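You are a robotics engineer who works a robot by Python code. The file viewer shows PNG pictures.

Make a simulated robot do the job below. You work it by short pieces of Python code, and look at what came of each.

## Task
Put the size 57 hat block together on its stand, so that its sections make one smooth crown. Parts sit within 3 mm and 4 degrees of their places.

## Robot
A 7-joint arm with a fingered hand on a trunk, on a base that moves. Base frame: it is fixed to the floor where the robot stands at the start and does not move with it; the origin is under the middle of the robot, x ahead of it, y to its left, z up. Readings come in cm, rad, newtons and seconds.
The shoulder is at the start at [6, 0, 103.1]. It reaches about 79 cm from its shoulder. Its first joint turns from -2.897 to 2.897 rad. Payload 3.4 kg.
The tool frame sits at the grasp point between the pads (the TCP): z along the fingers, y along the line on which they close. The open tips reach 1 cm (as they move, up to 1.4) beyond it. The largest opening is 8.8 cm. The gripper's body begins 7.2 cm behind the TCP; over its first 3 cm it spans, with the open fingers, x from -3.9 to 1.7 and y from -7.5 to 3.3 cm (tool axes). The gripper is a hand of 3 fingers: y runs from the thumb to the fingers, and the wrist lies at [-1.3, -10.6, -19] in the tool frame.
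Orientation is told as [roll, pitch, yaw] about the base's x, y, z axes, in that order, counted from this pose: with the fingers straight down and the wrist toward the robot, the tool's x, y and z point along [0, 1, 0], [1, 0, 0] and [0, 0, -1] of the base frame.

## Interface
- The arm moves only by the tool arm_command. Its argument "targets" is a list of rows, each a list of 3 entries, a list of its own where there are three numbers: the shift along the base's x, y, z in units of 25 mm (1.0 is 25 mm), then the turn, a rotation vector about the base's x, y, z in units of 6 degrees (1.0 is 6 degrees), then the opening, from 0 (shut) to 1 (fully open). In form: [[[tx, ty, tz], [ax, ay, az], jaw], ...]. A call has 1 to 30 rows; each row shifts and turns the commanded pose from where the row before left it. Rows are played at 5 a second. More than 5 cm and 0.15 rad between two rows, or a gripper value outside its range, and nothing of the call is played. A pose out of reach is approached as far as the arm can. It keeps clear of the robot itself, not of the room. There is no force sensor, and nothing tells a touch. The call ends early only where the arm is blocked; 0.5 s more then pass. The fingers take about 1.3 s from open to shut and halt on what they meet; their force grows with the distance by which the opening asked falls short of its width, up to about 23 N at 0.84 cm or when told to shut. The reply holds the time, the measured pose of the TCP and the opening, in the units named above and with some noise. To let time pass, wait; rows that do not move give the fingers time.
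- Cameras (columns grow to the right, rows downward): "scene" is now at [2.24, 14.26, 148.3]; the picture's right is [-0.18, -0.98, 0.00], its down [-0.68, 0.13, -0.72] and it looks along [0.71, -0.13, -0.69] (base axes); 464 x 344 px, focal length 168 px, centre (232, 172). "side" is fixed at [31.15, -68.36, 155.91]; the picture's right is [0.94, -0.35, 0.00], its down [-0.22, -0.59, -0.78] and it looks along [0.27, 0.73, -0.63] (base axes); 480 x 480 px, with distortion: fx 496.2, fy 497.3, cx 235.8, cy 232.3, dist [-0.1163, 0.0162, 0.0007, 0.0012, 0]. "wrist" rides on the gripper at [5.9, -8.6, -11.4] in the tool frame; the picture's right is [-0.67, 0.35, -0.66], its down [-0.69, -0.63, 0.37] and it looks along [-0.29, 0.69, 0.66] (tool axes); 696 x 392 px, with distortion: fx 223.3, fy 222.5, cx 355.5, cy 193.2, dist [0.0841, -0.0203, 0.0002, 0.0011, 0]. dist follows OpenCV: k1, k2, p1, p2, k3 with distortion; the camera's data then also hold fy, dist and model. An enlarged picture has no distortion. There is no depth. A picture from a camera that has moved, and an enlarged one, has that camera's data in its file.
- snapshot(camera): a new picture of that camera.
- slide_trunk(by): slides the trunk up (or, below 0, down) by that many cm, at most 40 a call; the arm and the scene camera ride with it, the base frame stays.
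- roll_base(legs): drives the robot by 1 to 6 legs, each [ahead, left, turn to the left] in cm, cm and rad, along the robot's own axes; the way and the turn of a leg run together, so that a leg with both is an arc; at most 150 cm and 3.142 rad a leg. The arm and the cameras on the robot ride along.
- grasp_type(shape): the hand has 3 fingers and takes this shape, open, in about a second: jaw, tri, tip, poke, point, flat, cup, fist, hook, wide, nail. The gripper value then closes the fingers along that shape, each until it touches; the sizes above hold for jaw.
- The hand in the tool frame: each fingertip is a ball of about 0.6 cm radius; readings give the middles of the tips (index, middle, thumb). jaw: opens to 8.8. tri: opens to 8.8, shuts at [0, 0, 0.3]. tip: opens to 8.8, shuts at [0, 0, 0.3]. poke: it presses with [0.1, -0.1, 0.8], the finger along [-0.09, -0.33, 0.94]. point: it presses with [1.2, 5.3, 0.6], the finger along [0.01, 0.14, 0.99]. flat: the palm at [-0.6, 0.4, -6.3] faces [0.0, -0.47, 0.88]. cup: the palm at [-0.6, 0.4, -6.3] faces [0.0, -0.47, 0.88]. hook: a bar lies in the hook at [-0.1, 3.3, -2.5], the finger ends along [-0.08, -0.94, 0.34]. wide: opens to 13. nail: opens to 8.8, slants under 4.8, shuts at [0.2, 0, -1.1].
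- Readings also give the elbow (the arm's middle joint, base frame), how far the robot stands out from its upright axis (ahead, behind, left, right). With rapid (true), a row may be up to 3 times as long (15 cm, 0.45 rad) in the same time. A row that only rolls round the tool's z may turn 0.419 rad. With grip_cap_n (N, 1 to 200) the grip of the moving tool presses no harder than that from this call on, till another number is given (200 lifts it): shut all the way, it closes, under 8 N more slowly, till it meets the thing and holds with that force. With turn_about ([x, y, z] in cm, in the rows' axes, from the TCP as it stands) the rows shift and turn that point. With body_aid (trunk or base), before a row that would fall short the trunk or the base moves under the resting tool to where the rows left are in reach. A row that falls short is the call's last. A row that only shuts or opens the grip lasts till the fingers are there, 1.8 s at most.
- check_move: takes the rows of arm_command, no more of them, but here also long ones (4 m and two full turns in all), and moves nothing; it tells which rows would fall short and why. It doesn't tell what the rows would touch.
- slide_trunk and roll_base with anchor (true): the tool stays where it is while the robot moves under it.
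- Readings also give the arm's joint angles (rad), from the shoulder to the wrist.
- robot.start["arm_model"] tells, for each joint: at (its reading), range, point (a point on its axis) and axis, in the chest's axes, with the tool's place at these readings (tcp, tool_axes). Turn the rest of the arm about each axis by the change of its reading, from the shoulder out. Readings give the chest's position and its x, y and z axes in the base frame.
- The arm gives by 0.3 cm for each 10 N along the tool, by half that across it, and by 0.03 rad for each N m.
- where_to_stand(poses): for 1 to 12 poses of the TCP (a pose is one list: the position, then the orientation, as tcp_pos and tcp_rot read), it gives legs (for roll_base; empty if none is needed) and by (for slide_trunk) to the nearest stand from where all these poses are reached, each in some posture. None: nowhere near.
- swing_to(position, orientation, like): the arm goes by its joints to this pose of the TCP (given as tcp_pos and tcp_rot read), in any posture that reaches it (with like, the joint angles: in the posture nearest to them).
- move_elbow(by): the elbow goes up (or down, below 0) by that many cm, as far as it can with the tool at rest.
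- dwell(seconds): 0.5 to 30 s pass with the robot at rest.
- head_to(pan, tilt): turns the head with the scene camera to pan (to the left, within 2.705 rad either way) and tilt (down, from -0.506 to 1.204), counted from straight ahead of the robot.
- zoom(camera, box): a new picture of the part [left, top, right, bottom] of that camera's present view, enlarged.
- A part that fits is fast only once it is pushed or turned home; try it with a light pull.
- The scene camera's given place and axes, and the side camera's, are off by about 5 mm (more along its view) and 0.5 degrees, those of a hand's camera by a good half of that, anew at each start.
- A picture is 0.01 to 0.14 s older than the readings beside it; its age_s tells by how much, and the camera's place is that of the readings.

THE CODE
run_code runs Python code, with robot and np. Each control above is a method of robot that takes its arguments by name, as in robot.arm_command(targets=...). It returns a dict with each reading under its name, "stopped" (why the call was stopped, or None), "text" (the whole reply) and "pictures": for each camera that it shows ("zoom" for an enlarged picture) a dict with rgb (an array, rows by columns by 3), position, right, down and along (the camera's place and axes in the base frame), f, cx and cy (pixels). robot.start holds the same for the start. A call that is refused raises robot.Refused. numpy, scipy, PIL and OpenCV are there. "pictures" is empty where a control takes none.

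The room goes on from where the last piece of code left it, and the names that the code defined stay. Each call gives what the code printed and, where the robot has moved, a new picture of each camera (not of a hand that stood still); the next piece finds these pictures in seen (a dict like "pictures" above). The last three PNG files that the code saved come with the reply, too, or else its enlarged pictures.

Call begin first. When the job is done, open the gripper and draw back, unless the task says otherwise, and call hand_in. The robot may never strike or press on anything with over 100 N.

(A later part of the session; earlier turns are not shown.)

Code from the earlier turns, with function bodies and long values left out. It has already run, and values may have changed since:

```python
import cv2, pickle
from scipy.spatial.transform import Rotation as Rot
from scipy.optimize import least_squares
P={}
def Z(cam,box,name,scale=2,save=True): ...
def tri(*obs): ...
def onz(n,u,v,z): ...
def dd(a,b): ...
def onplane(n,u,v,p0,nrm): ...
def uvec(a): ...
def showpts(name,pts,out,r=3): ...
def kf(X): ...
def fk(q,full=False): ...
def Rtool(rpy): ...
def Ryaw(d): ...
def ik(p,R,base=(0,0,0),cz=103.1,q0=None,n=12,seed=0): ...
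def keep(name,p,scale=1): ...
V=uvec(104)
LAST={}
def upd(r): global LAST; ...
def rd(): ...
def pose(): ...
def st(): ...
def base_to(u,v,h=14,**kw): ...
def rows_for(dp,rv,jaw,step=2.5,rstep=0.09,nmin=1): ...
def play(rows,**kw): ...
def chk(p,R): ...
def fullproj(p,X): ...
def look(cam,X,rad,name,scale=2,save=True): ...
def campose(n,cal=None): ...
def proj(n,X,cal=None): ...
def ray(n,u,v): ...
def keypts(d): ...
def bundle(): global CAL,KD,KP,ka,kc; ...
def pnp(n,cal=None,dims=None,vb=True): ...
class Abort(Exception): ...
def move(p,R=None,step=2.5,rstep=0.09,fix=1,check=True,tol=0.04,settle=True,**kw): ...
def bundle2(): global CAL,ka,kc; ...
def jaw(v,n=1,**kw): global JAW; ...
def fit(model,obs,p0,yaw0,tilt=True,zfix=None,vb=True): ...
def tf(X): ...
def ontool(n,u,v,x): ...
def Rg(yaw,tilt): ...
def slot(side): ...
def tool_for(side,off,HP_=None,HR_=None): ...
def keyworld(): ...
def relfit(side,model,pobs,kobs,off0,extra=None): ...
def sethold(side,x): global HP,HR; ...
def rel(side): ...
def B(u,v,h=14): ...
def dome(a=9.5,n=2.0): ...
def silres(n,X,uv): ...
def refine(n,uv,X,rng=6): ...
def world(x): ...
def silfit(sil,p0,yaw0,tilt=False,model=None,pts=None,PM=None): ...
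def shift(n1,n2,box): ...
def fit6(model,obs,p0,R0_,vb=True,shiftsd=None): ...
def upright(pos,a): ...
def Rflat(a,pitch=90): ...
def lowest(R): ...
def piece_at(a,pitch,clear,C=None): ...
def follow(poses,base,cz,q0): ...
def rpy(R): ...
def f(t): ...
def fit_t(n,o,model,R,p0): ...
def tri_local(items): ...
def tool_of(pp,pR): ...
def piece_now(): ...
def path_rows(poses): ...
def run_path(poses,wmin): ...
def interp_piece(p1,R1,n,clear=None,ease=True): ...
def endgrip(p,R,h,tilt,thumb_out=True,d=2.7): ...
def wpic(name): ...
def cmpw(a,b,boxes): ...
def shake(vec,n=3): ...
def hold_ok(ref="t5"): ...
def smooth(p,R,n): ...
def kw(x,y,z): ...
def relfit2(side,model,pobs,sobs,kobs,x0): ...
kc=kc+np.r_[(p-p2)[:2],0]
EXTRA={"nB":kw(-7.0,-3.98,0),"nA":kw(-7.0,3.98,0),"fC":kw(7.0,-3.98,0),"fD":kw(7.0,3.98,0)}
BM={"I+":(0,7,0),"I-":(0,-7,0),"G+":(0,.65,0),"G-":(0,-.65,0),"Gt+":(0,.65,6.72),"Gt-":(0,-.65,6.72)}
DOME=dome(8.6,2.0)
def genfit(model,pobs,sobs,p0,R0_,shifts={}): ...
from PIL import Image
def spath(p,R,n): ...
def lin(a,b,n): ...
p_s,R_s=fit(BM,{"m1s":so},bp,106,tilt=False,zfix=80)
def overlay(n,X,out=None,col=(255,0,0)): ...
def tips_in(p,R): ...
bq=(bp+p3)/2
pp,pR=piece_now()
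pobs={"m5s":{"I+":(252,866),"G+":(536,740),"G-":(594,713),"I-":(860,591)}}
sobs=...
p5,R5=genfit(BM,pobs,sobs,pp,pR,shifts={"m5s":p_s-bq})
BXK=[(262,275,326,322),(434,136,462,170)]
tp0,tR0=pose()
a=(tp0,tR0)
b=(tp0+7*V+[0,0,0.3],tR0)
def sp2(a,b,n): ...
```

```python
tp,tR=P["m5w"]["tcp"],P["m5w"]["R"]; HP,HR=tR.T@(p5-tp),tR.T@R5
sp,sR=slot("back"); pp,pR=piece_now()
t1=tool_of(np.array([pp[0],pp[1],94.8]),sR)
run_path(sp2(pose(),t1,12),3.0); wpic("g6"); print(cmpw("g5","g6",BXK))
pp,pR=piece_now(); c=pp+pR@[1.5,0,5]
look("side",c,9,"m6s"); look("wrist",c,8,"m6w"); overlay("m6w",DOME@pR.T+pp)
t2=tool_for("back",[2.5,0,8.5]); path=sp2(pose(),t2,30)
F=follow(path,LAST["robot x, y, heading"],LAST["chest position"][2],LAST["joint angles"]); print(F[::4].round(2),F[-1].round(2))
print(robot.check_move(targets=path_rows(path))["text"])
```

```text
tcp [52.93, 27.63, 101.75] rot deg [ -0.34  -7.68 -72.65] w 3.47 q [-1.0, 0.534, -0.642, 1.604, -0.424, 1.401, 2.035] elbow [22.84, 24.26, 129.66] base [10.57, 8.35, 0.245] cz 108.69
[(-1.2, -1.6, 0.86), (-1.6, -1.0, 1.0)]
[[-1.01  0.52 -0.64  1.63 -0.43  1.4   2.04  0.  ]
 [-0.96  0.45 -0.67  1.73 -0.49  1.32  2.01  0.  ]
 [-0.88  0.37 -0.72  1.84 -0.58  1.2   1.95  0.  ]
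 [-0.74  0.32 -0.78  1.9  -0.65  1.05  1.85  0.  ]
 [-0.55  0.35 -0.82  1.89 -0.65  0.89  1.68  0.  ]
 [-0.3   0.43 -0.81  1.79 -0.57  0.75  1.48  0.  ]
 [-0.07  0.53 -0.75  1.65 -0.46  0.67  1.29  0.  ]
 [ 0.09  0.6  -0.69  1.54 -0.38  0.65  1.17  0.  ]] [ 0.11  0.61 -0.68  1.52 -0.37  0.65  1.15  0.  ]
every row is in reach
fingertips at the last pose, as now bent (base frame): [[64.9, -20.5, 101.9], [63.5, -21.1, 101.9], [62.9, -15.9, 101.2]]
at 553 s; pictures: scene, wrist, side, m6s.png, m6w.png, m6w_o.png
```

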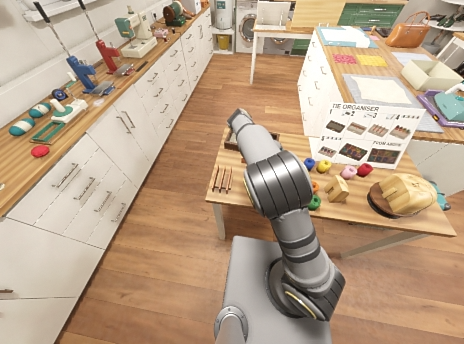

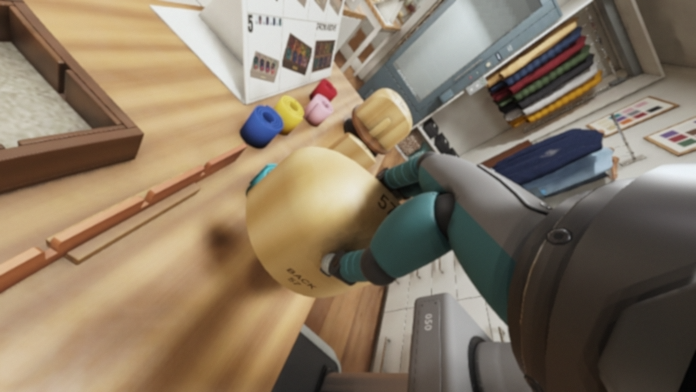

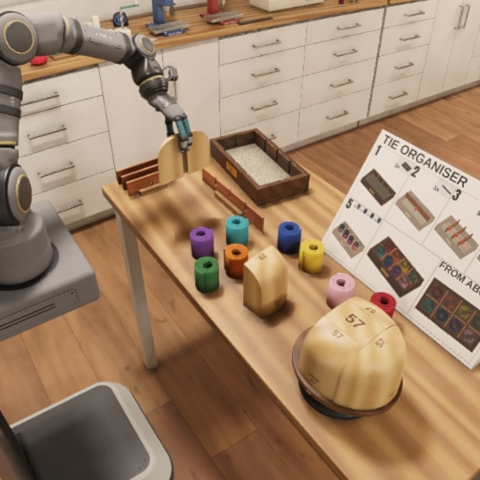

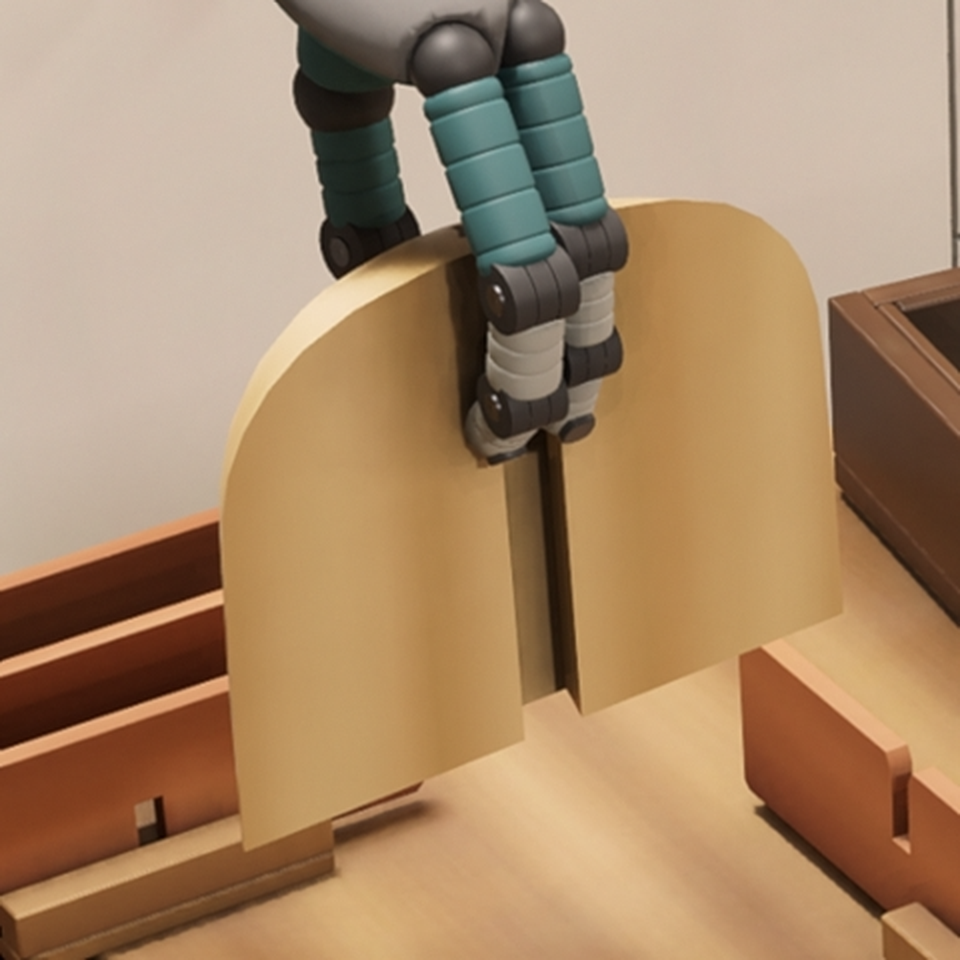

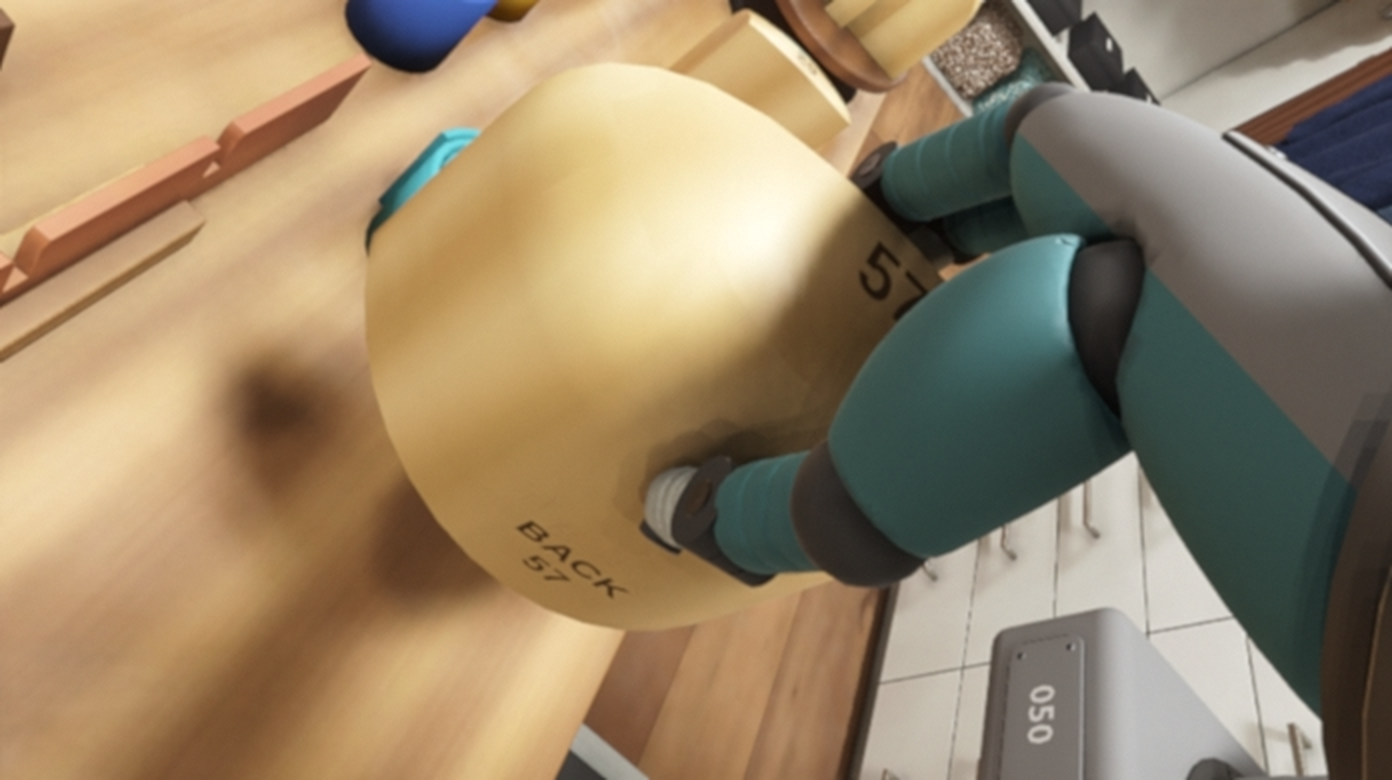

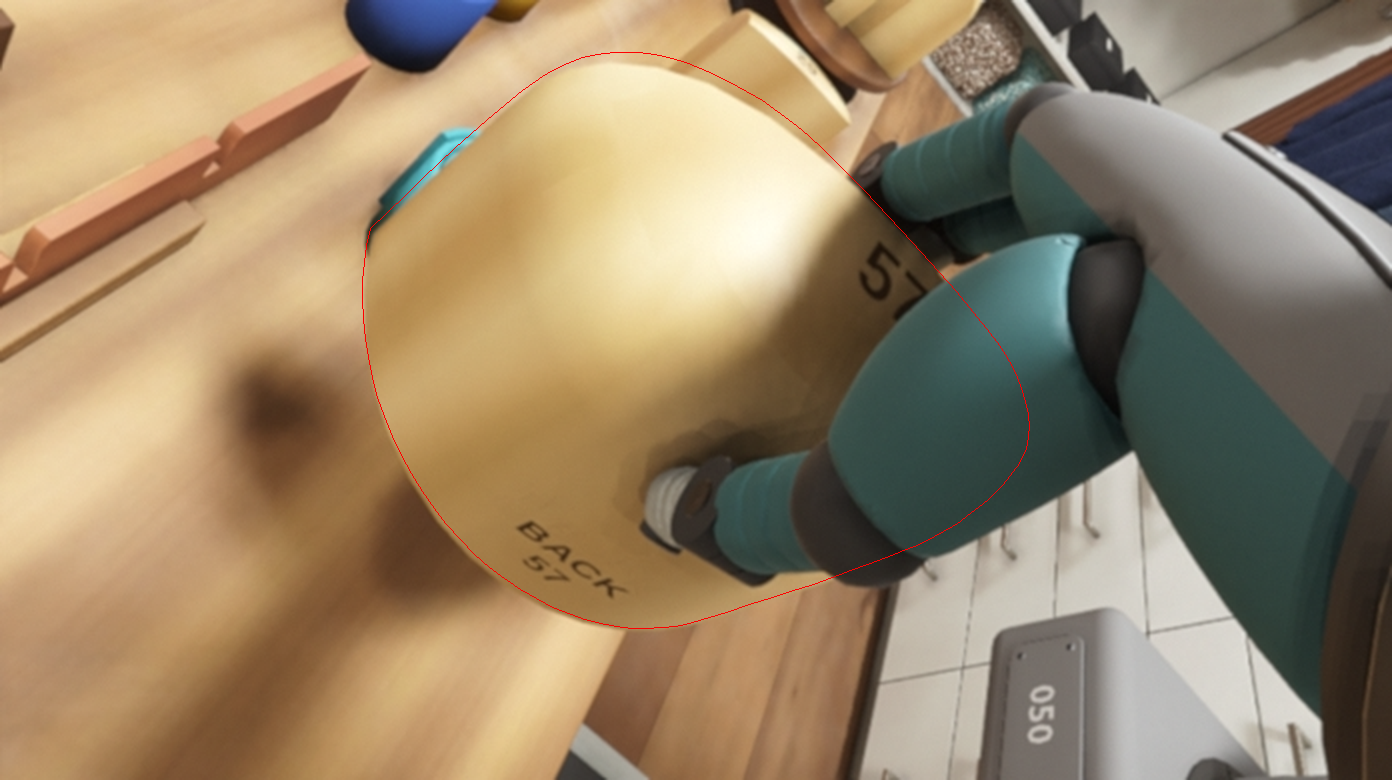

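```python
run_path(path,3.0); wpic("g7"); print(cmpw("g6","g7",BXK))
r=upd(robot.head_to(pan=-0.75,tilt=0.85))
sp,sR=slot("back"); pp,pR=piece_now(); c=sp+sR@[0,0,8.5]
look("side",c,12,"n1s"); look("scene",c,12,"n1c"); look("wrist",c,11,"n1w")
KW=keyworld(); KW.update(EXTRA)
for n in ("n1s","n1c","n1w"):
    print(n,{k:proj(n,pR@np.array(v,float)+pp)[0].round(0).tolist() for k,v in BM.items()})
    print("   ",{k:proj(n,v)[0].round(0).tolist() for k,v in KW.items()})
print({k:(sR.T@(v-sp)).round(2).tolist() for k,v in KW.items()})
```

```text
tcp [63.59, -18.28, 101.8] rot deg [ -0.4   -7.56 -72.19] w 3.48 q [0.105, 0.627, -0.698, 1.494, -0.34, 0.654, 1.126] elbow [33.54, 10.03, 128.38] base [10.57, 8.35, 0.245] cz 108.67
[(-0.4, -1.6, 0.75), (-0.8, 1.8, 0.97)]
n1s {'I+': [207.0, 546.0], 'I-': [579.0, 293.0], 'G+': [384.0, 426.0], 'G-': [418.0, 402.0], 'Gt+': [414.0, 237.0], 'Gt-': [450.0, 214.0]}
    {'A': [406.0, 487.0], 'B': [659.0, 691.0], 'C': [809.0, 574.0], 'D': [555.0, 384.0], 'A0': [363.0, 740.0], 'B0': [593.0, 943.0], 'C0': [734.0, 826.0], 'D0': [503.0, 636.0], 'tA0': [412.0, 831.0], 'tB0': [479.0, 891.0], 'rD0': [608.0, 680.0], 'rC0': [676.0, 735.0], 'fB0': [661.0, 944.0], 'fC0': [736.0, 881.0], 'bA0': [379.0, 680.0], 'bD0': [429.0, 644.0], 'nB': [478.0, 1037.0], 'nA': [249.0, 824.0], 'fC': [835.0, 743.0], 'fD': [604.0, 562.0]}
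n1c {'I+': [594.0, 469.0], 'I-': [275.0, 288.0], 'G+': [444.0, 383.0], 'G-': [414.0, 367.0], 'Gt+': [457.0, 222.0], 'Gt-': [425.0, 206.0]}
    {'A': [544.0, 342.0], 'B': [684.0, 234.0], 'C': [559.0, 170.0], 'D': [417.0, 272.0], 'A0': [519.0, 557.0], 'B0': [649.0, 448.0], 'C0': [534.0, 384.0], 'D0': [403.0, 487.0], 'tA0': [590.0, 531.0], 'tB0': [628.0, 499.0], 'rD0': [428.0, 436.0], 'rC0': [467.0, 406.0], 'fB0': [639.0, 419.0], 'fC0': [578.0, 385.0], 'bA0': [462.0, 549.0], 'bD0': [421.0, 524.0], 'nB': [741.0, 500.0], 'nA': [612.0, 613.0], 'fC': [450.0, 336.0], 'fD': [318.0, 435.0]}
n1w {'I+': [840.0, 611.0], 'I-': [441.0, 274.0], 'G+': [679.0, 474.0], 'G-': [642.0, 443.0], 'Gt+': [865.0, 378.0], 'Gt-': [824.0, 338.0]}
    {'A': [799.0, 436.0], 'B': [862.0, 275.0], 'C': [754.0, 162.0], 'D': [656.0, 304.0], 'A0': [605.0, 532.0], 'B0': [692.0, 380.0], 'C0': [594.0, 291.0], 'D0': [479.0, 433.0], 'tA0': [661.0, 489.0], 'tB0': [685.0, 444.0], 'rD0': [501.0, 356.0], 'rC0': [536.0, 315.0], 'fB0': [680.0, 343.0], 'fC0': [629.0, 296.0], 'bA0': [549.0, 527.0], 'bD0': [503.0, 492.0], 'nB': [761.0, 442.0], 'nA': [691.0, 601.0], 'fC': [512.0, 217.0], 'fD': [373.0, 349.0]}
{'A': [-0.0, 2.77, 10.04], 'B': [-7.96, 2.77, 10.04], 'C': [-7.96, -2.77, 10.04], 'D': [-0.0, -2.77, 10.04], 'A0': [-0.0, 2.77, 0.0], 'B0': [-7.96, 2.77, 0.0], 'C0': [-7.96, -2.77, 0.0], 'D0': [-0.0, -2.77, 0.0], 'tA0': [-2.81, 3.87, 0.0], 'tB0': [-5.15, 3.87, 0.0], 'rD0': [-2.81, -3.87, 0.0], 'rC0': [-5.15, -3.87, 0.0], 'fB0': [-9.06, 1.48, 0.0], 'fC0': [-9.06, -1.48, 0.0], 'bA0': [1.1, 0.98, 0.0], 'bD0': [1.1, -0.98, 0.0], 'nB': [-7.96, 7.0, 0.0], 'nA': [-0.0, 7.0, 0.0], 'fC': [-7.96, -7.0, 0.0], 'fD': [-0.0, -7.0, 0.0]}
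at 561 s; pictures: scene, wrist, side, n1s.png, n1c.png, n1w.png
```

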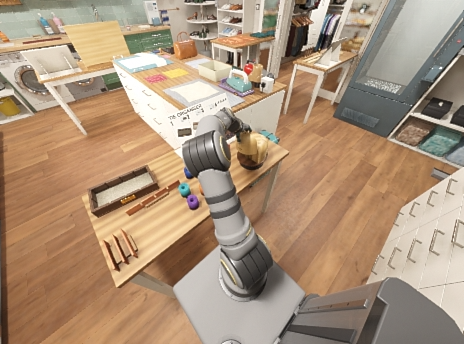

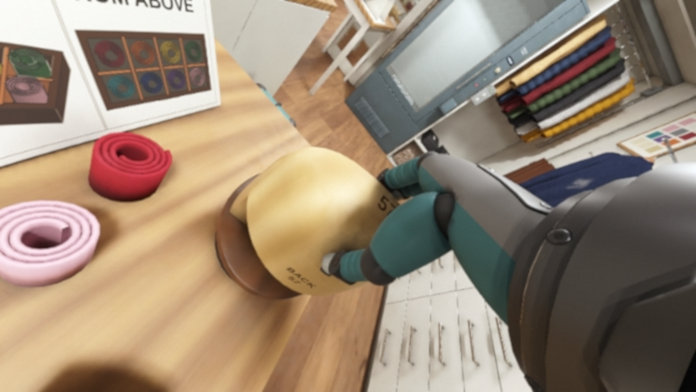

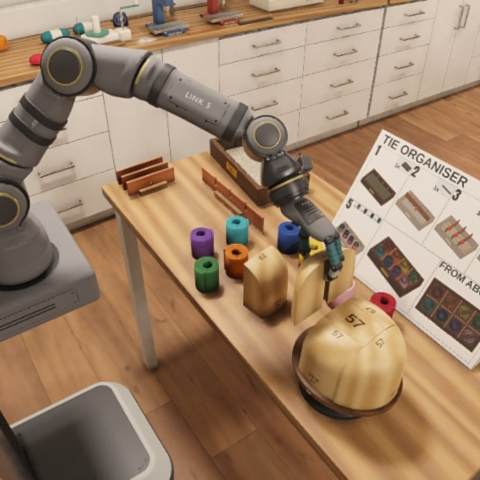

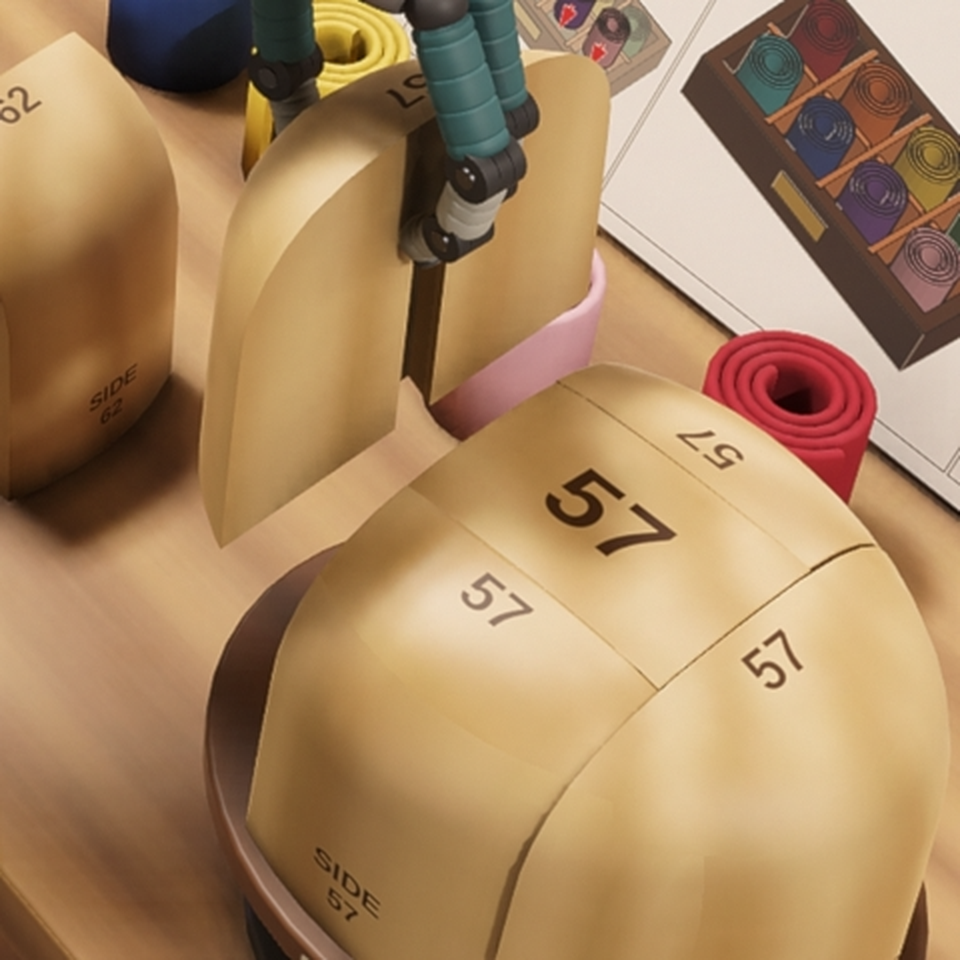

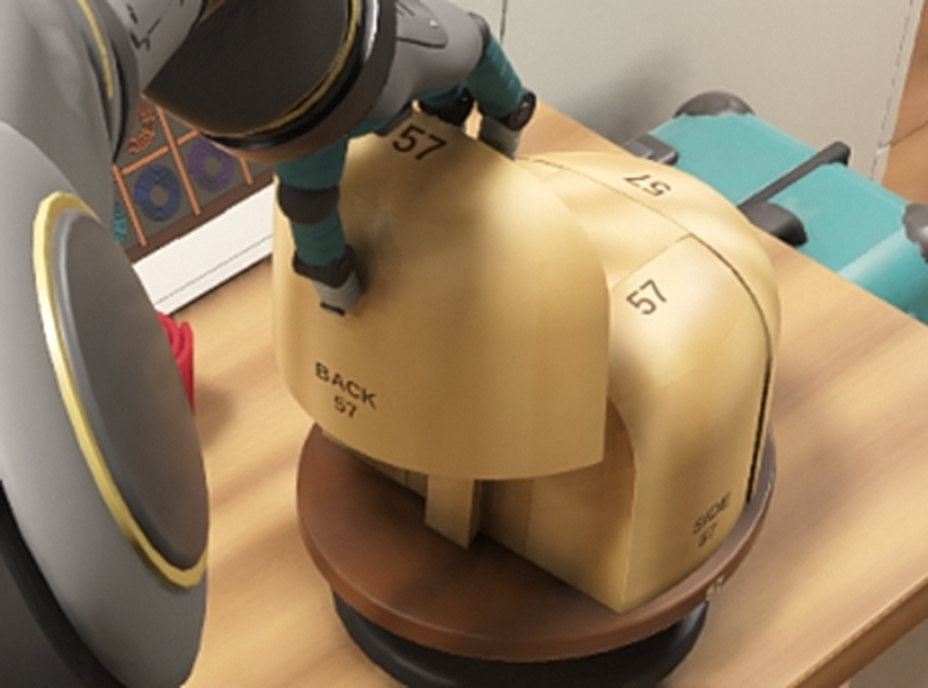

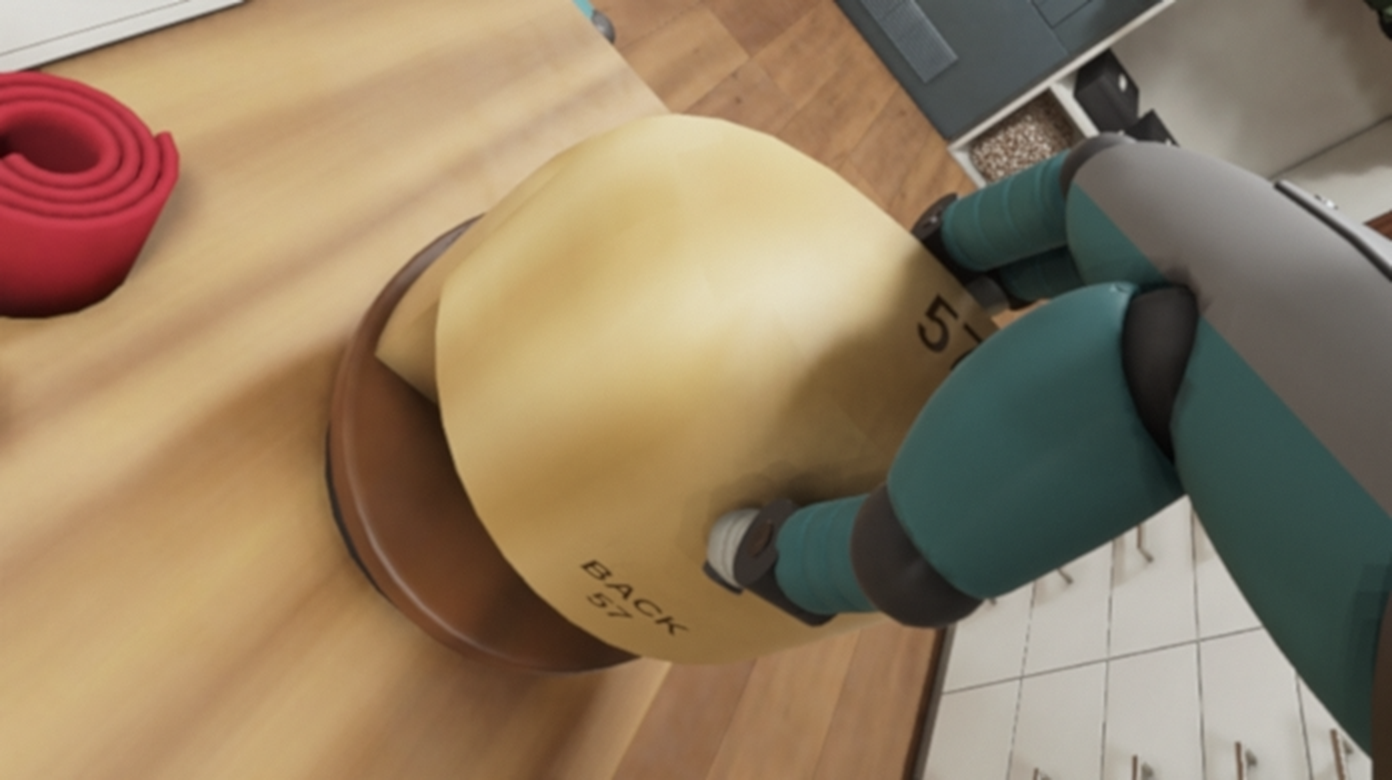

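```python
def crops(n,pts,out,r=30,s=5,cols=5):
    im=Image.open(n+".png").convert("RGB"); from PIL import ImageDraw, ImageOps
    rows=(len(pts)+cols-1)//cols; W=2*r*s; S=Image.new("RGB",(cols*W,rows*W))
    for i,(k,(u,v)) in enumerate(pts.items()):
        u=int(round(u)); v=int(round(v))
        c=ImageOps.autocontrast(im.crop((u-r,v-r,u+r,v+r)),preserve_tone=True).resize((W,W),Image.BICUBIC); d=ImageDraw.Draw(c)
        m=r*s+s//2
        for a,b in ((6,18),(-18,-6)):
            d.line((m+a,m,m+b,m),fill=(0,0,255)); d.line((m,m+a,m,m+b),fill=(0,0,255))
        d.text((3,3),"%s %d,%d"%(k,u,v),fill=(255,0,0)); S.paste(c,((i%cols)*W,(i//cols)*W))
    S.save(out+".png")
crops("n1s",{"I+":(222,547),"G+":(395,428),"G-":(432,404),"I-":(588,296),"A":(410,487),"B":(658,690),"C":(812,572),"D":(557,381),"nA":(248,822)},"cr1",r=25)
crops("n1c",{"I+":(603,462),"B":(692,234),"nA":(623,613),"A0":(527,557),"bA0":(469,549),"bD0":(426,524),"nB":(750,502),"fD":(323,436)},"cr2",r=25)
crops("n1w",{"fD":(376,353),"I-":(444,285)},"cr3",r=30,cols=2)
```

```text
at 561 s; pictures: cr1.png, cr2.png, cr3.png
```

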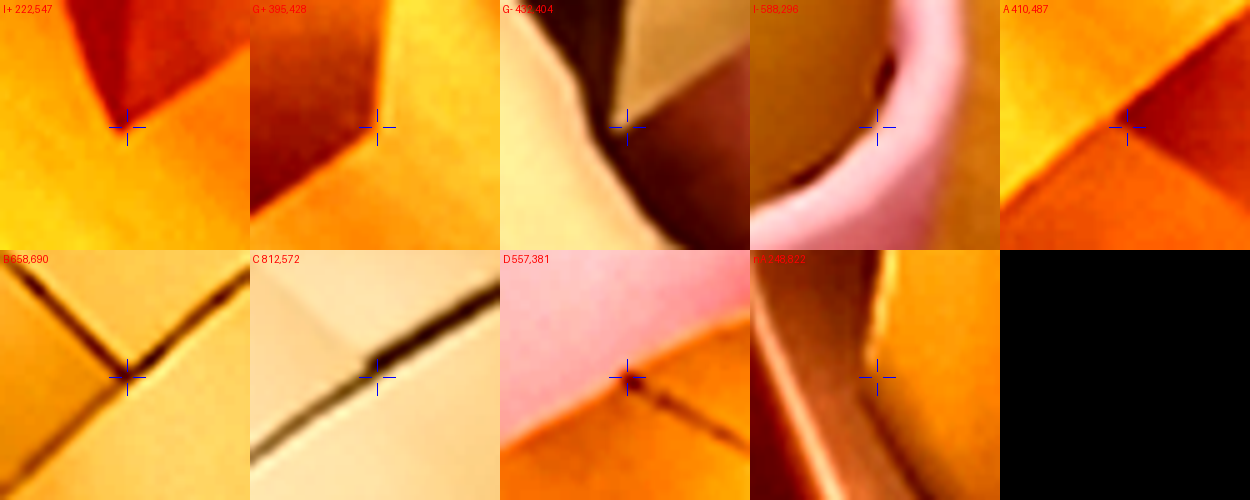

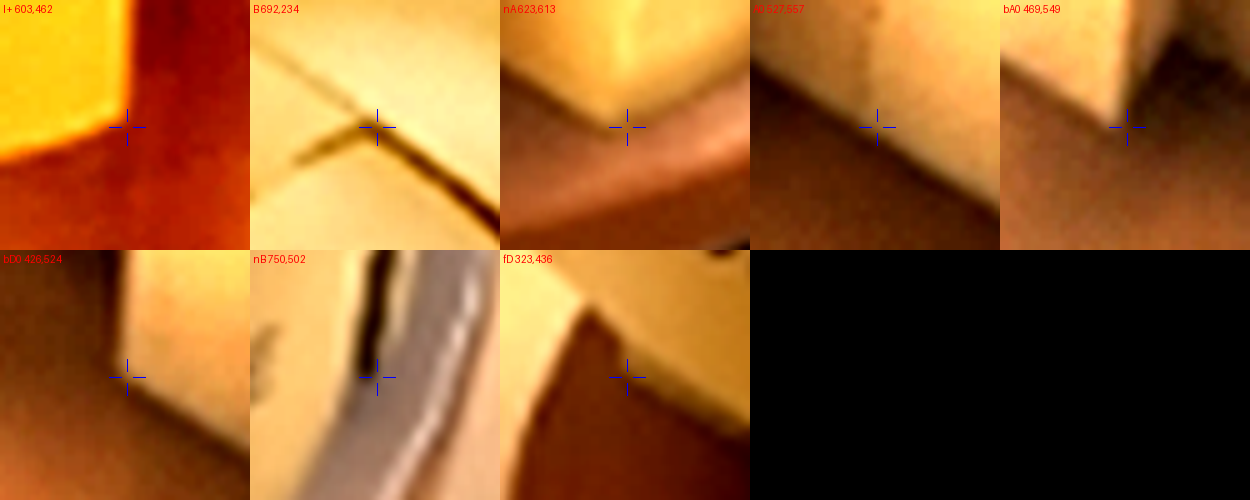

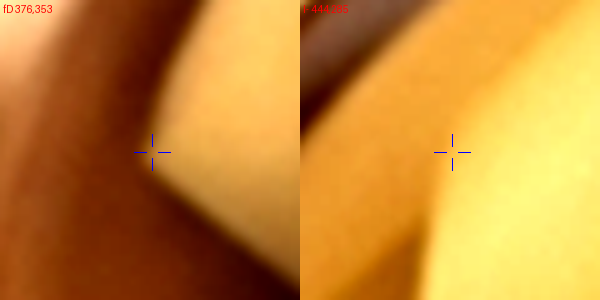

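```python
pobs={"n1s":{"I+":(221,548),"G+":(394,429),"G-":(428,406),"I-":(586,297)},"n1c":{"I+":(603,461)},"n1w":{"I-":(444,279)}}
kobs={"n1s":{"A":(407,486),"B":(657,690),"C":(810,571),"D":(556,381),"nA":(246,824)},
"n1c":{"B":(690,233),"nA":(621,615),"A0":(524,558),"bA0":(468,550),"bD0":(424,525),"nB":(746,503),"fD":(321,435)},
"n1w":{"fD":(374,355)}}
sobs={"n1s":[(199,470),(212,300),(240,200),(330,98),(400,62),(560,50),(609,90),(600,200)],
"n1c":[(607,300),(606,400),(540,478),(470,479),(400,466),(330,432),(290,388),(274,300),(560,195),(510,157)],
"n1w":[(437,340),(455,465),(520,570),(600,640),(690,664),(790,645),(560,160),(620,125),(680,114),(770,137),(850,185)]}
x=relfit2("back",BM,pobs,sobs,kobs,[2.5,0,8.5,0,0,0])
rel("back")
```

```text
n1s {'I+': 0.04, 'G+': 0.0, 'G-': 0.01, 'I-': 0.01, 'A': 0.03, 'B': 0.04, 'C': 0.05, 'D': 0.05, 'nA': 0.09} shift [0.01 0.01 0.02]
  n1s sil [ 0.06  0.03  0.05 -0.04 -0.03 -0.05  0.   -0.01]
  n1c {'I+': 0.01, 'B': 0.05, 'nA': 0.13, 'A0': 0.01, 'bA0': 0.06, 'bD0': 0.03, 'nB': 0.06, 'fD': 0.04} shift [-0.31  0.02  0.21]
  n1c sil [ 0.01 -0.05 -0.03  0.02  0.03  0.03 -0.02 -0.02 -0.01  0.01]
  n1w {'I-': 0.06, 'fD': 0.01} shift [-0.22  0.1   0.02]
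  n1w sil [-0.04  0.03  0.05  0.06 -0.02 -0.07  0.1  -0.02 -0.02  0.03  0.02]
rel pos [ 2.32 -0.14  8.57] rot deg [0.93 3.14 0.97] sd [0.02 0.03 0.04] [0.21 0.26 0.19]
est rel [ 2.56 -0.01  8.62] [0.   0.04 0.28]
at 561 s; pictures: none, as the robot has not moved
```

```python
sethold("back",x); print(tips_in(*piece_now()))
t=tool_for("back",[0.45,0,7.3]); run_path(sp2(pose(),t,6),3.0); rel("back"); wpic("g8"); print(cmpw("g7","g8",BXK))
def shots(tag,cs=None):
    sp,sR=slot("back"); c=sp+sR@[0,0,8.5]
    look("side",c,12,tag+"s"); look("scene",c,12,tag+"c"); look("wrist",c,11,tag+"w")
    pp,pR=piece_now()
    for n in (tag+"s",tag+"c",tag+"w"):
        print(n,{k:proj(n,pR@np.array(v,float)+pp)[0].round(0).tolist() for k,v in BM.items()})
shots("n2")
```

```text
HP [0.15 1.67 7.47]
[[-0.27 -0.27  7.23]
 [-0.38  1.15  7.17]
 [ 4.9  -0.06  6.84]]
tcp [64.11, -20.45, 100.59] rot deg [  0.74  -4.47 -73.17] w 3.49 q [0.243, 0.679, -0.62, 1.395, -0.248, 0.674, 1.033] elbow [34.5, 8.03, 127.35] base [10.57, 8.35, 0.245] cz 108.67
est rel [ 0.49 -0.06  7.22] [-0.28  0.07  0.11]
[(0.6, -0.4, 0.97), (2.8, 2.2, 0.98)]
n2s {'I+': [261.0, 634.0], 'I-': [633.0, 372.0], 'G+': [438.0, 509.0], 'G-': [472.0, 485.0], 'Gt+': [470.0, 325.0], 'Gt-': [506.0, 301.0]}
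n2c {'I+': [626.0, 469.0], 'I-': [313.0, 290.0], 'G+': [479.0, 385.0], 'G-': [450.0, 368.0], 'Gt+': [494.0, 228.0], 'Gt-': [463.0, 212.0]}
n2w {'I+': [827.0, 554.0], 'I-': [460.0, 258.0], 'G+': [678.0, 434.0], 'G-': [645.0, 407.0], 'Gt+': [838.0, 353.0], 'Gt-': [800.0, 318.0]}
at 564 s; pictures: scene, wrist, side, n2s.png, n2c.png, n2w.png
```

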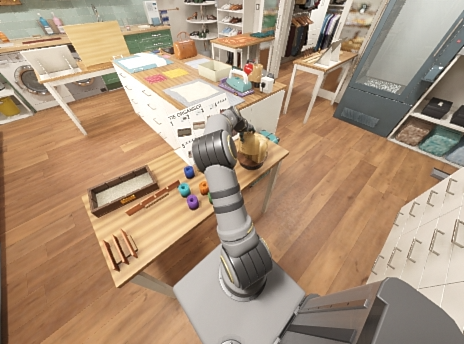

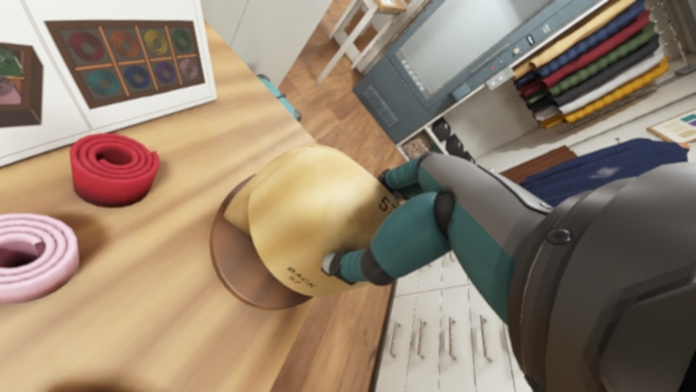

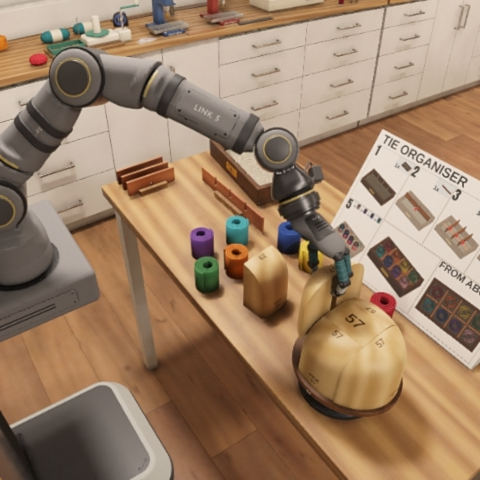

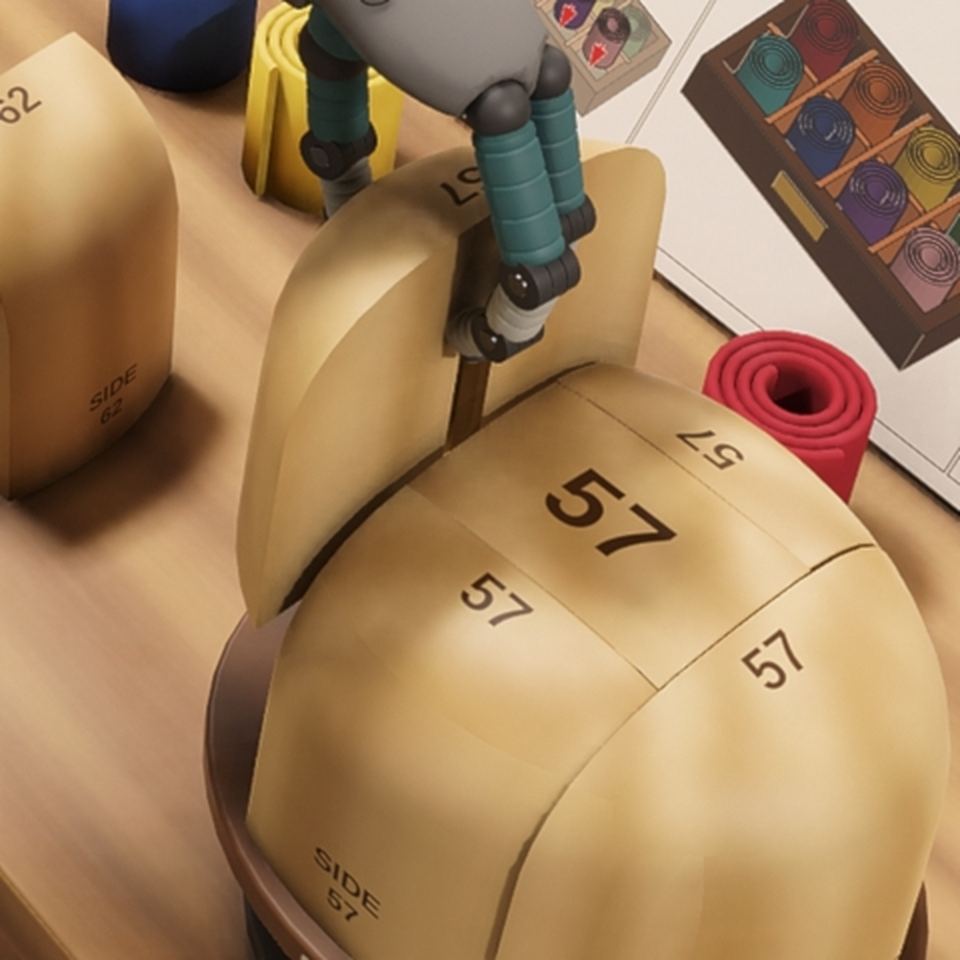

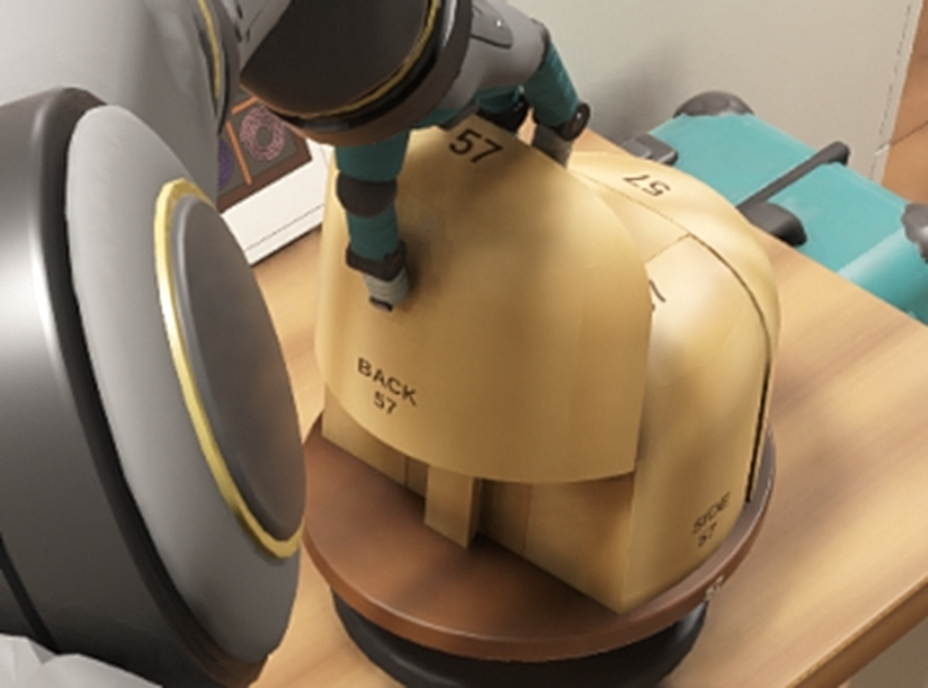

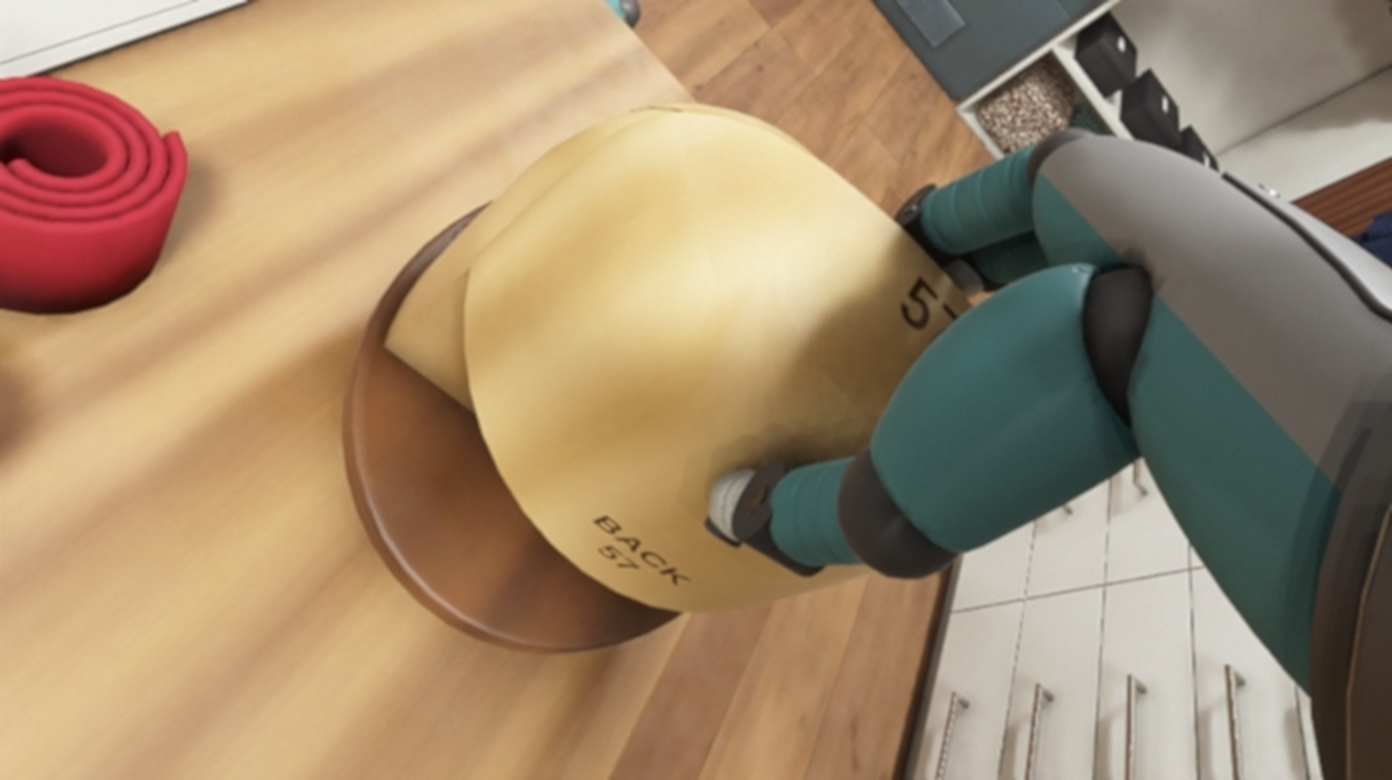

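```python
crops("n2s",{"I+":(257,628),"gl":(447,440),"gl2":(456,380),"gr":(485,410),"gr2":(489,375)},"cr1",r=25)
crops("n2c",{"I+":(636,468),"fD":(321,435),"e":(316,350)},"cr2",r=25)
pobs={"n2s":{"I+":(257,628)},"n2c":{"I+":(636,468)},"n2w":{"I-":(469,269)}}
kobs={"n2s":kobs["n1s"],"n2c":kobs["n1c"],"n2w":{"fD":(384,345)}}
sobs={"n2s":[(237,550),(250,430),(280,295),(330,217),(420,160),(600,140),(665,180),(650,290),(638,350)],
"n2c":[(650,310),(643,410),(570,481),(500,481),(440,467),(370,432),(325,388),(317,310),(590,185),(545,153)],
"n2w":[(464,330),(480,430),(530,520),(600,585),(690,612),(790,597),(690,112),(780,135),(860,190)]}
x=relfit2("back",BM,pobs,sobs,kobs,[0.5,0,7.3,0,0,0])
sp,sR=slot("back"); pR=sR@Rot.from_rotvec(x[3:6]).as_matrix(); pp=sp+sR@x[:3]
for y in (0.65,-0.65): print(proj("n2s",np.array([[0,y,z] for z in (2,3,4,5,6)])@pR.T+pp).round(1).tolist())
```

```text
n2s {'I+': 0.1, 'A': 0.03, 'B': 0.05, 'C': 0.05, 'D': 0.05, 'nA': 0.1} shift [0.01 0.01 0.02]
  n2s sil [ 0.    0.04  0.11  0.05 -0.02 -0.06 -0.02  0.04  0.08]
  n2c {'I+': 0.05, 'B': 0.05, 'nA': 0.13, 'A0': 0.01, 'bA0': 0.06, 'bD0': 0.03, 'nB': 0.06, 'fD': 0.04} shift [-0.31  0.04  0.22]
  n2c sil [ 0.05 -0.06  0.02  0.04  0.01 -0.01  0.13 -0.12 -0.03  0.05]
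  n2w {'I-': 0.13, 'fD': 0.03} shift [-0.01  0.08  0.12]
  n2w sil [-0.04  0.02  0.05  0.04 -0.02 -0.09 -0.08  0.15  0.05]
rel pos [0.52 0.17 7.31] rot deg [ 0.97  0.08 -0.48] sd [0.03 0.04 0.05] [0.45 0.41 0.3 ]
[[441.4, 456.2], [446.6, 428.8], [452.0, 400.9], [457.4, 372.6], [463.0, 343.8]]
[[476.6, 433.0], [482.1, 405.6], [487.7, 377.8], [493.4, 349.5], [499.2, 320.8]]
at 564 s; pictures: cr1.png, cr2.png
```

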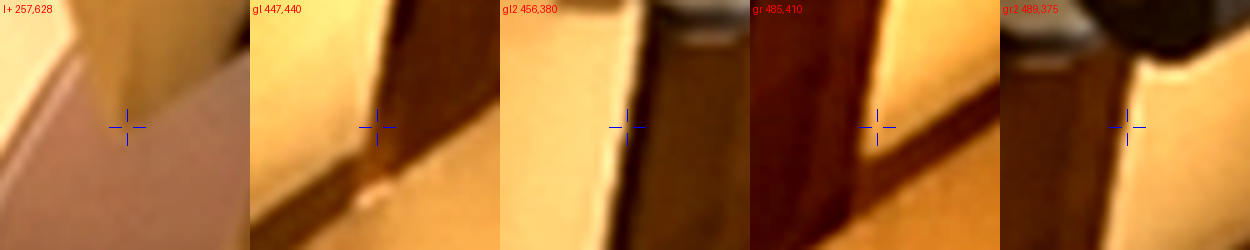

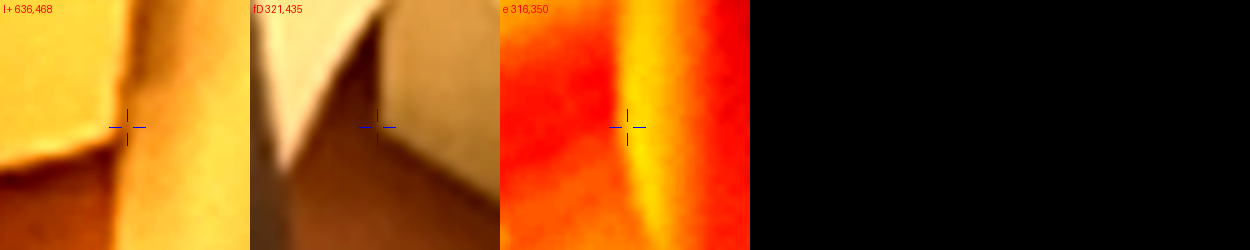

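```python
def edgepts(n,a,b,m=8,rng=6):
    g=cv2.GaussianBlur(np.array(Image.open(n+".png").convert("L"),np.float32),(0,0),0.8)
    from scipy.ndimage import map_coordinates
    a=np.array(a,float); b=np.array(b,float); t=(b-a)/np.linalg.norm(b-a); nn=np.array([t[1],-t[0]]); out=[]
    for s in np.linspace(0,1,m):
        c=a+(b-a)*s; ks=np.arange(-rng,rng+.01,0.25)
        pr=sum(map_coordinates(g,[(c[1]+t[1]*j+nn[1]*ks),(c[0]+t[0]*j+nn[0]*ks)],order=1) for j in (-2,-1,0,1,2))
        d=np.abs(np.gradient(pr)); i=d.argmax(); lo,hi=max(0,i-6),i+7; k=(d[lo:hi]**2*ks[lo:hi]).sum()/(d[lo:hi]**2).sum()
        out.append(c+nn*k)
    return np.array(out)
def relfit3(side,model,pobs,sobs,kobs,lobs,x0,prior=None):
    sp,sR=slot(side); KW=keyworld(); KW.update(EXTRA); names=list(dict.fromkeys(list(pobs)+list(sobs))); sobs={k:np.array(v,float) for k,v in sobs.items()}
    def TT(x,i):
        R=sR@Rot.from_rotvec(x[3:6]).as_matrix(); p=sp+sR@x[:3]; nu=x[6+6*i:12+6*i]
        return p,R,(lambda X: Rot.from_rotvec(nu[3:]).apply(X-kc)+kc+nu[:3]),nu
    def f(x,vb=False):
        res=[]
        for i,n in enumerate(names):
            p,R,g,nu=TT(x,i); o=pobs.get(n,{}); ko=kobs.get(n,{}); sc=np.linalg.norm(p+[0,0,4]-P[n]["position"])/P[n]["f"]/P[n]["scale"]
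            if o or ko:
                X=g(np.array([R@np.array(model[k],float)+p for k in o]+[KW[k] for k in ko])); uv=np.array(list(o.values())+list(ko.values()))
                e=(proj(n,X)-uv)*sc; res.append(e.ravel()/0.03)
                if vb: print(" ",n,dict(zip(list(o)+list(ko),np.linalg.norm(e,axis=1).round(2).tolist())),"shift",nu[:3])
            if n in sobs:
                e=silres(n,g(DOME@R.T+p),sobs[n])*sc; res.append(e/0.06)
                if vb: print(" ",n,"sil",e)
            for (A_,B_,pts) in lobs.get(n,[]):
                q=proj(n,g(np.array([A_,B_],float)@R.T+p)); t=(q[1]-q[0])/np.linalg.norm(q[1]-q[0]); e=((pts-q[0])@np.array([t[1],-t[0]]))*sc; res.append(e/0.03)
                if vb: print(" ",n,"line",e)
            s=0.3 if P[n]["cam"]=="side" else 1.3
            res+=[nu[:3]/(0.15*s),nu[3:]/(0.004*s)]
        return np.concatenate(res)
    xs=np.r_[1,1,1,.1,.1,.1,np.tile([1,1,1,.1,.1,.1],len(names))]
    r=least_squares(f,np.r_[x0,np.zeros(6*len(names))],x_scale=xs,loss="soft_l1")
    for i,n in enumerate(names):
        if n in sobs:
            p,R,g,nu=TT(r.x,i); sobs[n]=refine(n,sobs[n],g(DOME@R.T+p),rng=3)
    r=least_squares(f,r.x,x_scale=xs,loss="soft_l1"); x=r.x; f(x,True)
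    sd=np.sqrt(np.diag(np.linalg.inv(r.jac.T@r.jac)))
    print("rel pos",x[:3],"rot deg",np.degrees(x[3:6]),"sd",sd[:3],np.degrees(sd[3:6]))
    return x[:6]
GL=((0,.65,0),(0,.65,6)); GR=((0,-.65,0),(0,-.65,6)); BE=((0,7,0),(0,0,0))
lobs={"n2s":[GL+(edgepts("n2s",(458,366),(447,436)),),GR+(edgepts("n2s",(490,368),(483,408),5),),BE+(edgepts("n2s",(262,626),(276,616),3),)]}
print(lobs)
pobs={"n2s":{"I+":(256,631)},"n2c":{"I+":(634,471)},"n2w":{"I-":(469,269)}}
x=relfit3("back",BM,pobs,sobs,kobs,lobs,x)
# same on previous picture set as a check on the groove's half width
print(edgepts("n1s",(410,280),(395,420)),edgepts("n1s",(445,275),(429,398)))
```

```text
{'n2s': [((0, 0.65, 0), (0, 0.65, 6), array([[457.82, 365.97],
       [456.18, 375.96],
       [454.39, 385.93],
       [452.6 , 395.89],
       [451.2 , 405.92],
       [449.62, 415.92],
       [447.7 , 425.86],
       [445.86, 435.82]])), ((0, -0.65, 0), (0, -0.65, 6), array([[489.5 , 367.91],
       [487.74, 377.91],
       [485.98, 387.91],
       [484.28, 397.92],
       [482.57, 407.92]])), ((0, 7, 0), (0, 0, 0), array([[261.97, 625.96],
       [268.93, 620.9 ],
       [276.29, 616.4 ]]))]}
  n2s {'I+': 0.04, 'A': 0.03, 'B': 0.05, 'C': 0.05, 'D': 0.05, 'nA': 0.09} shift [0.01 0.   0.03]
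  n2s sil [ 0.04  0.04  0.1   0.05 -0.01 -0.06 -0.    0.03  0.05]
  n2s line [ 0.01  0.01  0.01  0.01 -0.   -0.01 -0.   -0.  ]
  n2s line [ 0.   -0.   -0.   -0.01 -0.01]
  n2s line [-0.    0.   -0.01]
  n2c {'I+': 0.02, 'B': 0.05, 'nA': 0.14, 'A0': 0.01, 'bA0': 0.06, 'bD0': 0.03, 'nB': 0.05, 'fD': 0.04} shift [-0.32  0.04  0.23]
  n2c sil [ 0.01 -0.05 -0.02  0.01  0.    0.    0.15 -0.15 -0.02  0.06]
  n2w {'I-': 0.21, 'fD': 0.04} shift [-0.02  0.08  0.1 ]
  n2w sil [-0.05  0.02  0.04  0.05 -0.02 -0.07 -0.04  0.14  0.03]
rel pos [0.51 0.11 7.3 ] rot deg [-0.12  0.03 -0.48] sd [0.03 0.04 0.05] [0.36 0.33 0.23]
[[411.2  280.13]
 [409.34 300.16]
 [406.93 320.13]
 [404.53 340.1 ]
 [402.5  360.11]
 [399.02 379.97]
 [397.46 400.03]
 [395.35 420.04]] [[444.23 274.9 ]
 [442.37 292.53]
 [439.91 310.08]
 [437.68 327.65]
 [435.88 345.29]
 [433.82 362.89]
 [431.56 380.46]
 [429.55 398.07]]
at 564 s; pictures: none, as the robot has not moved
```

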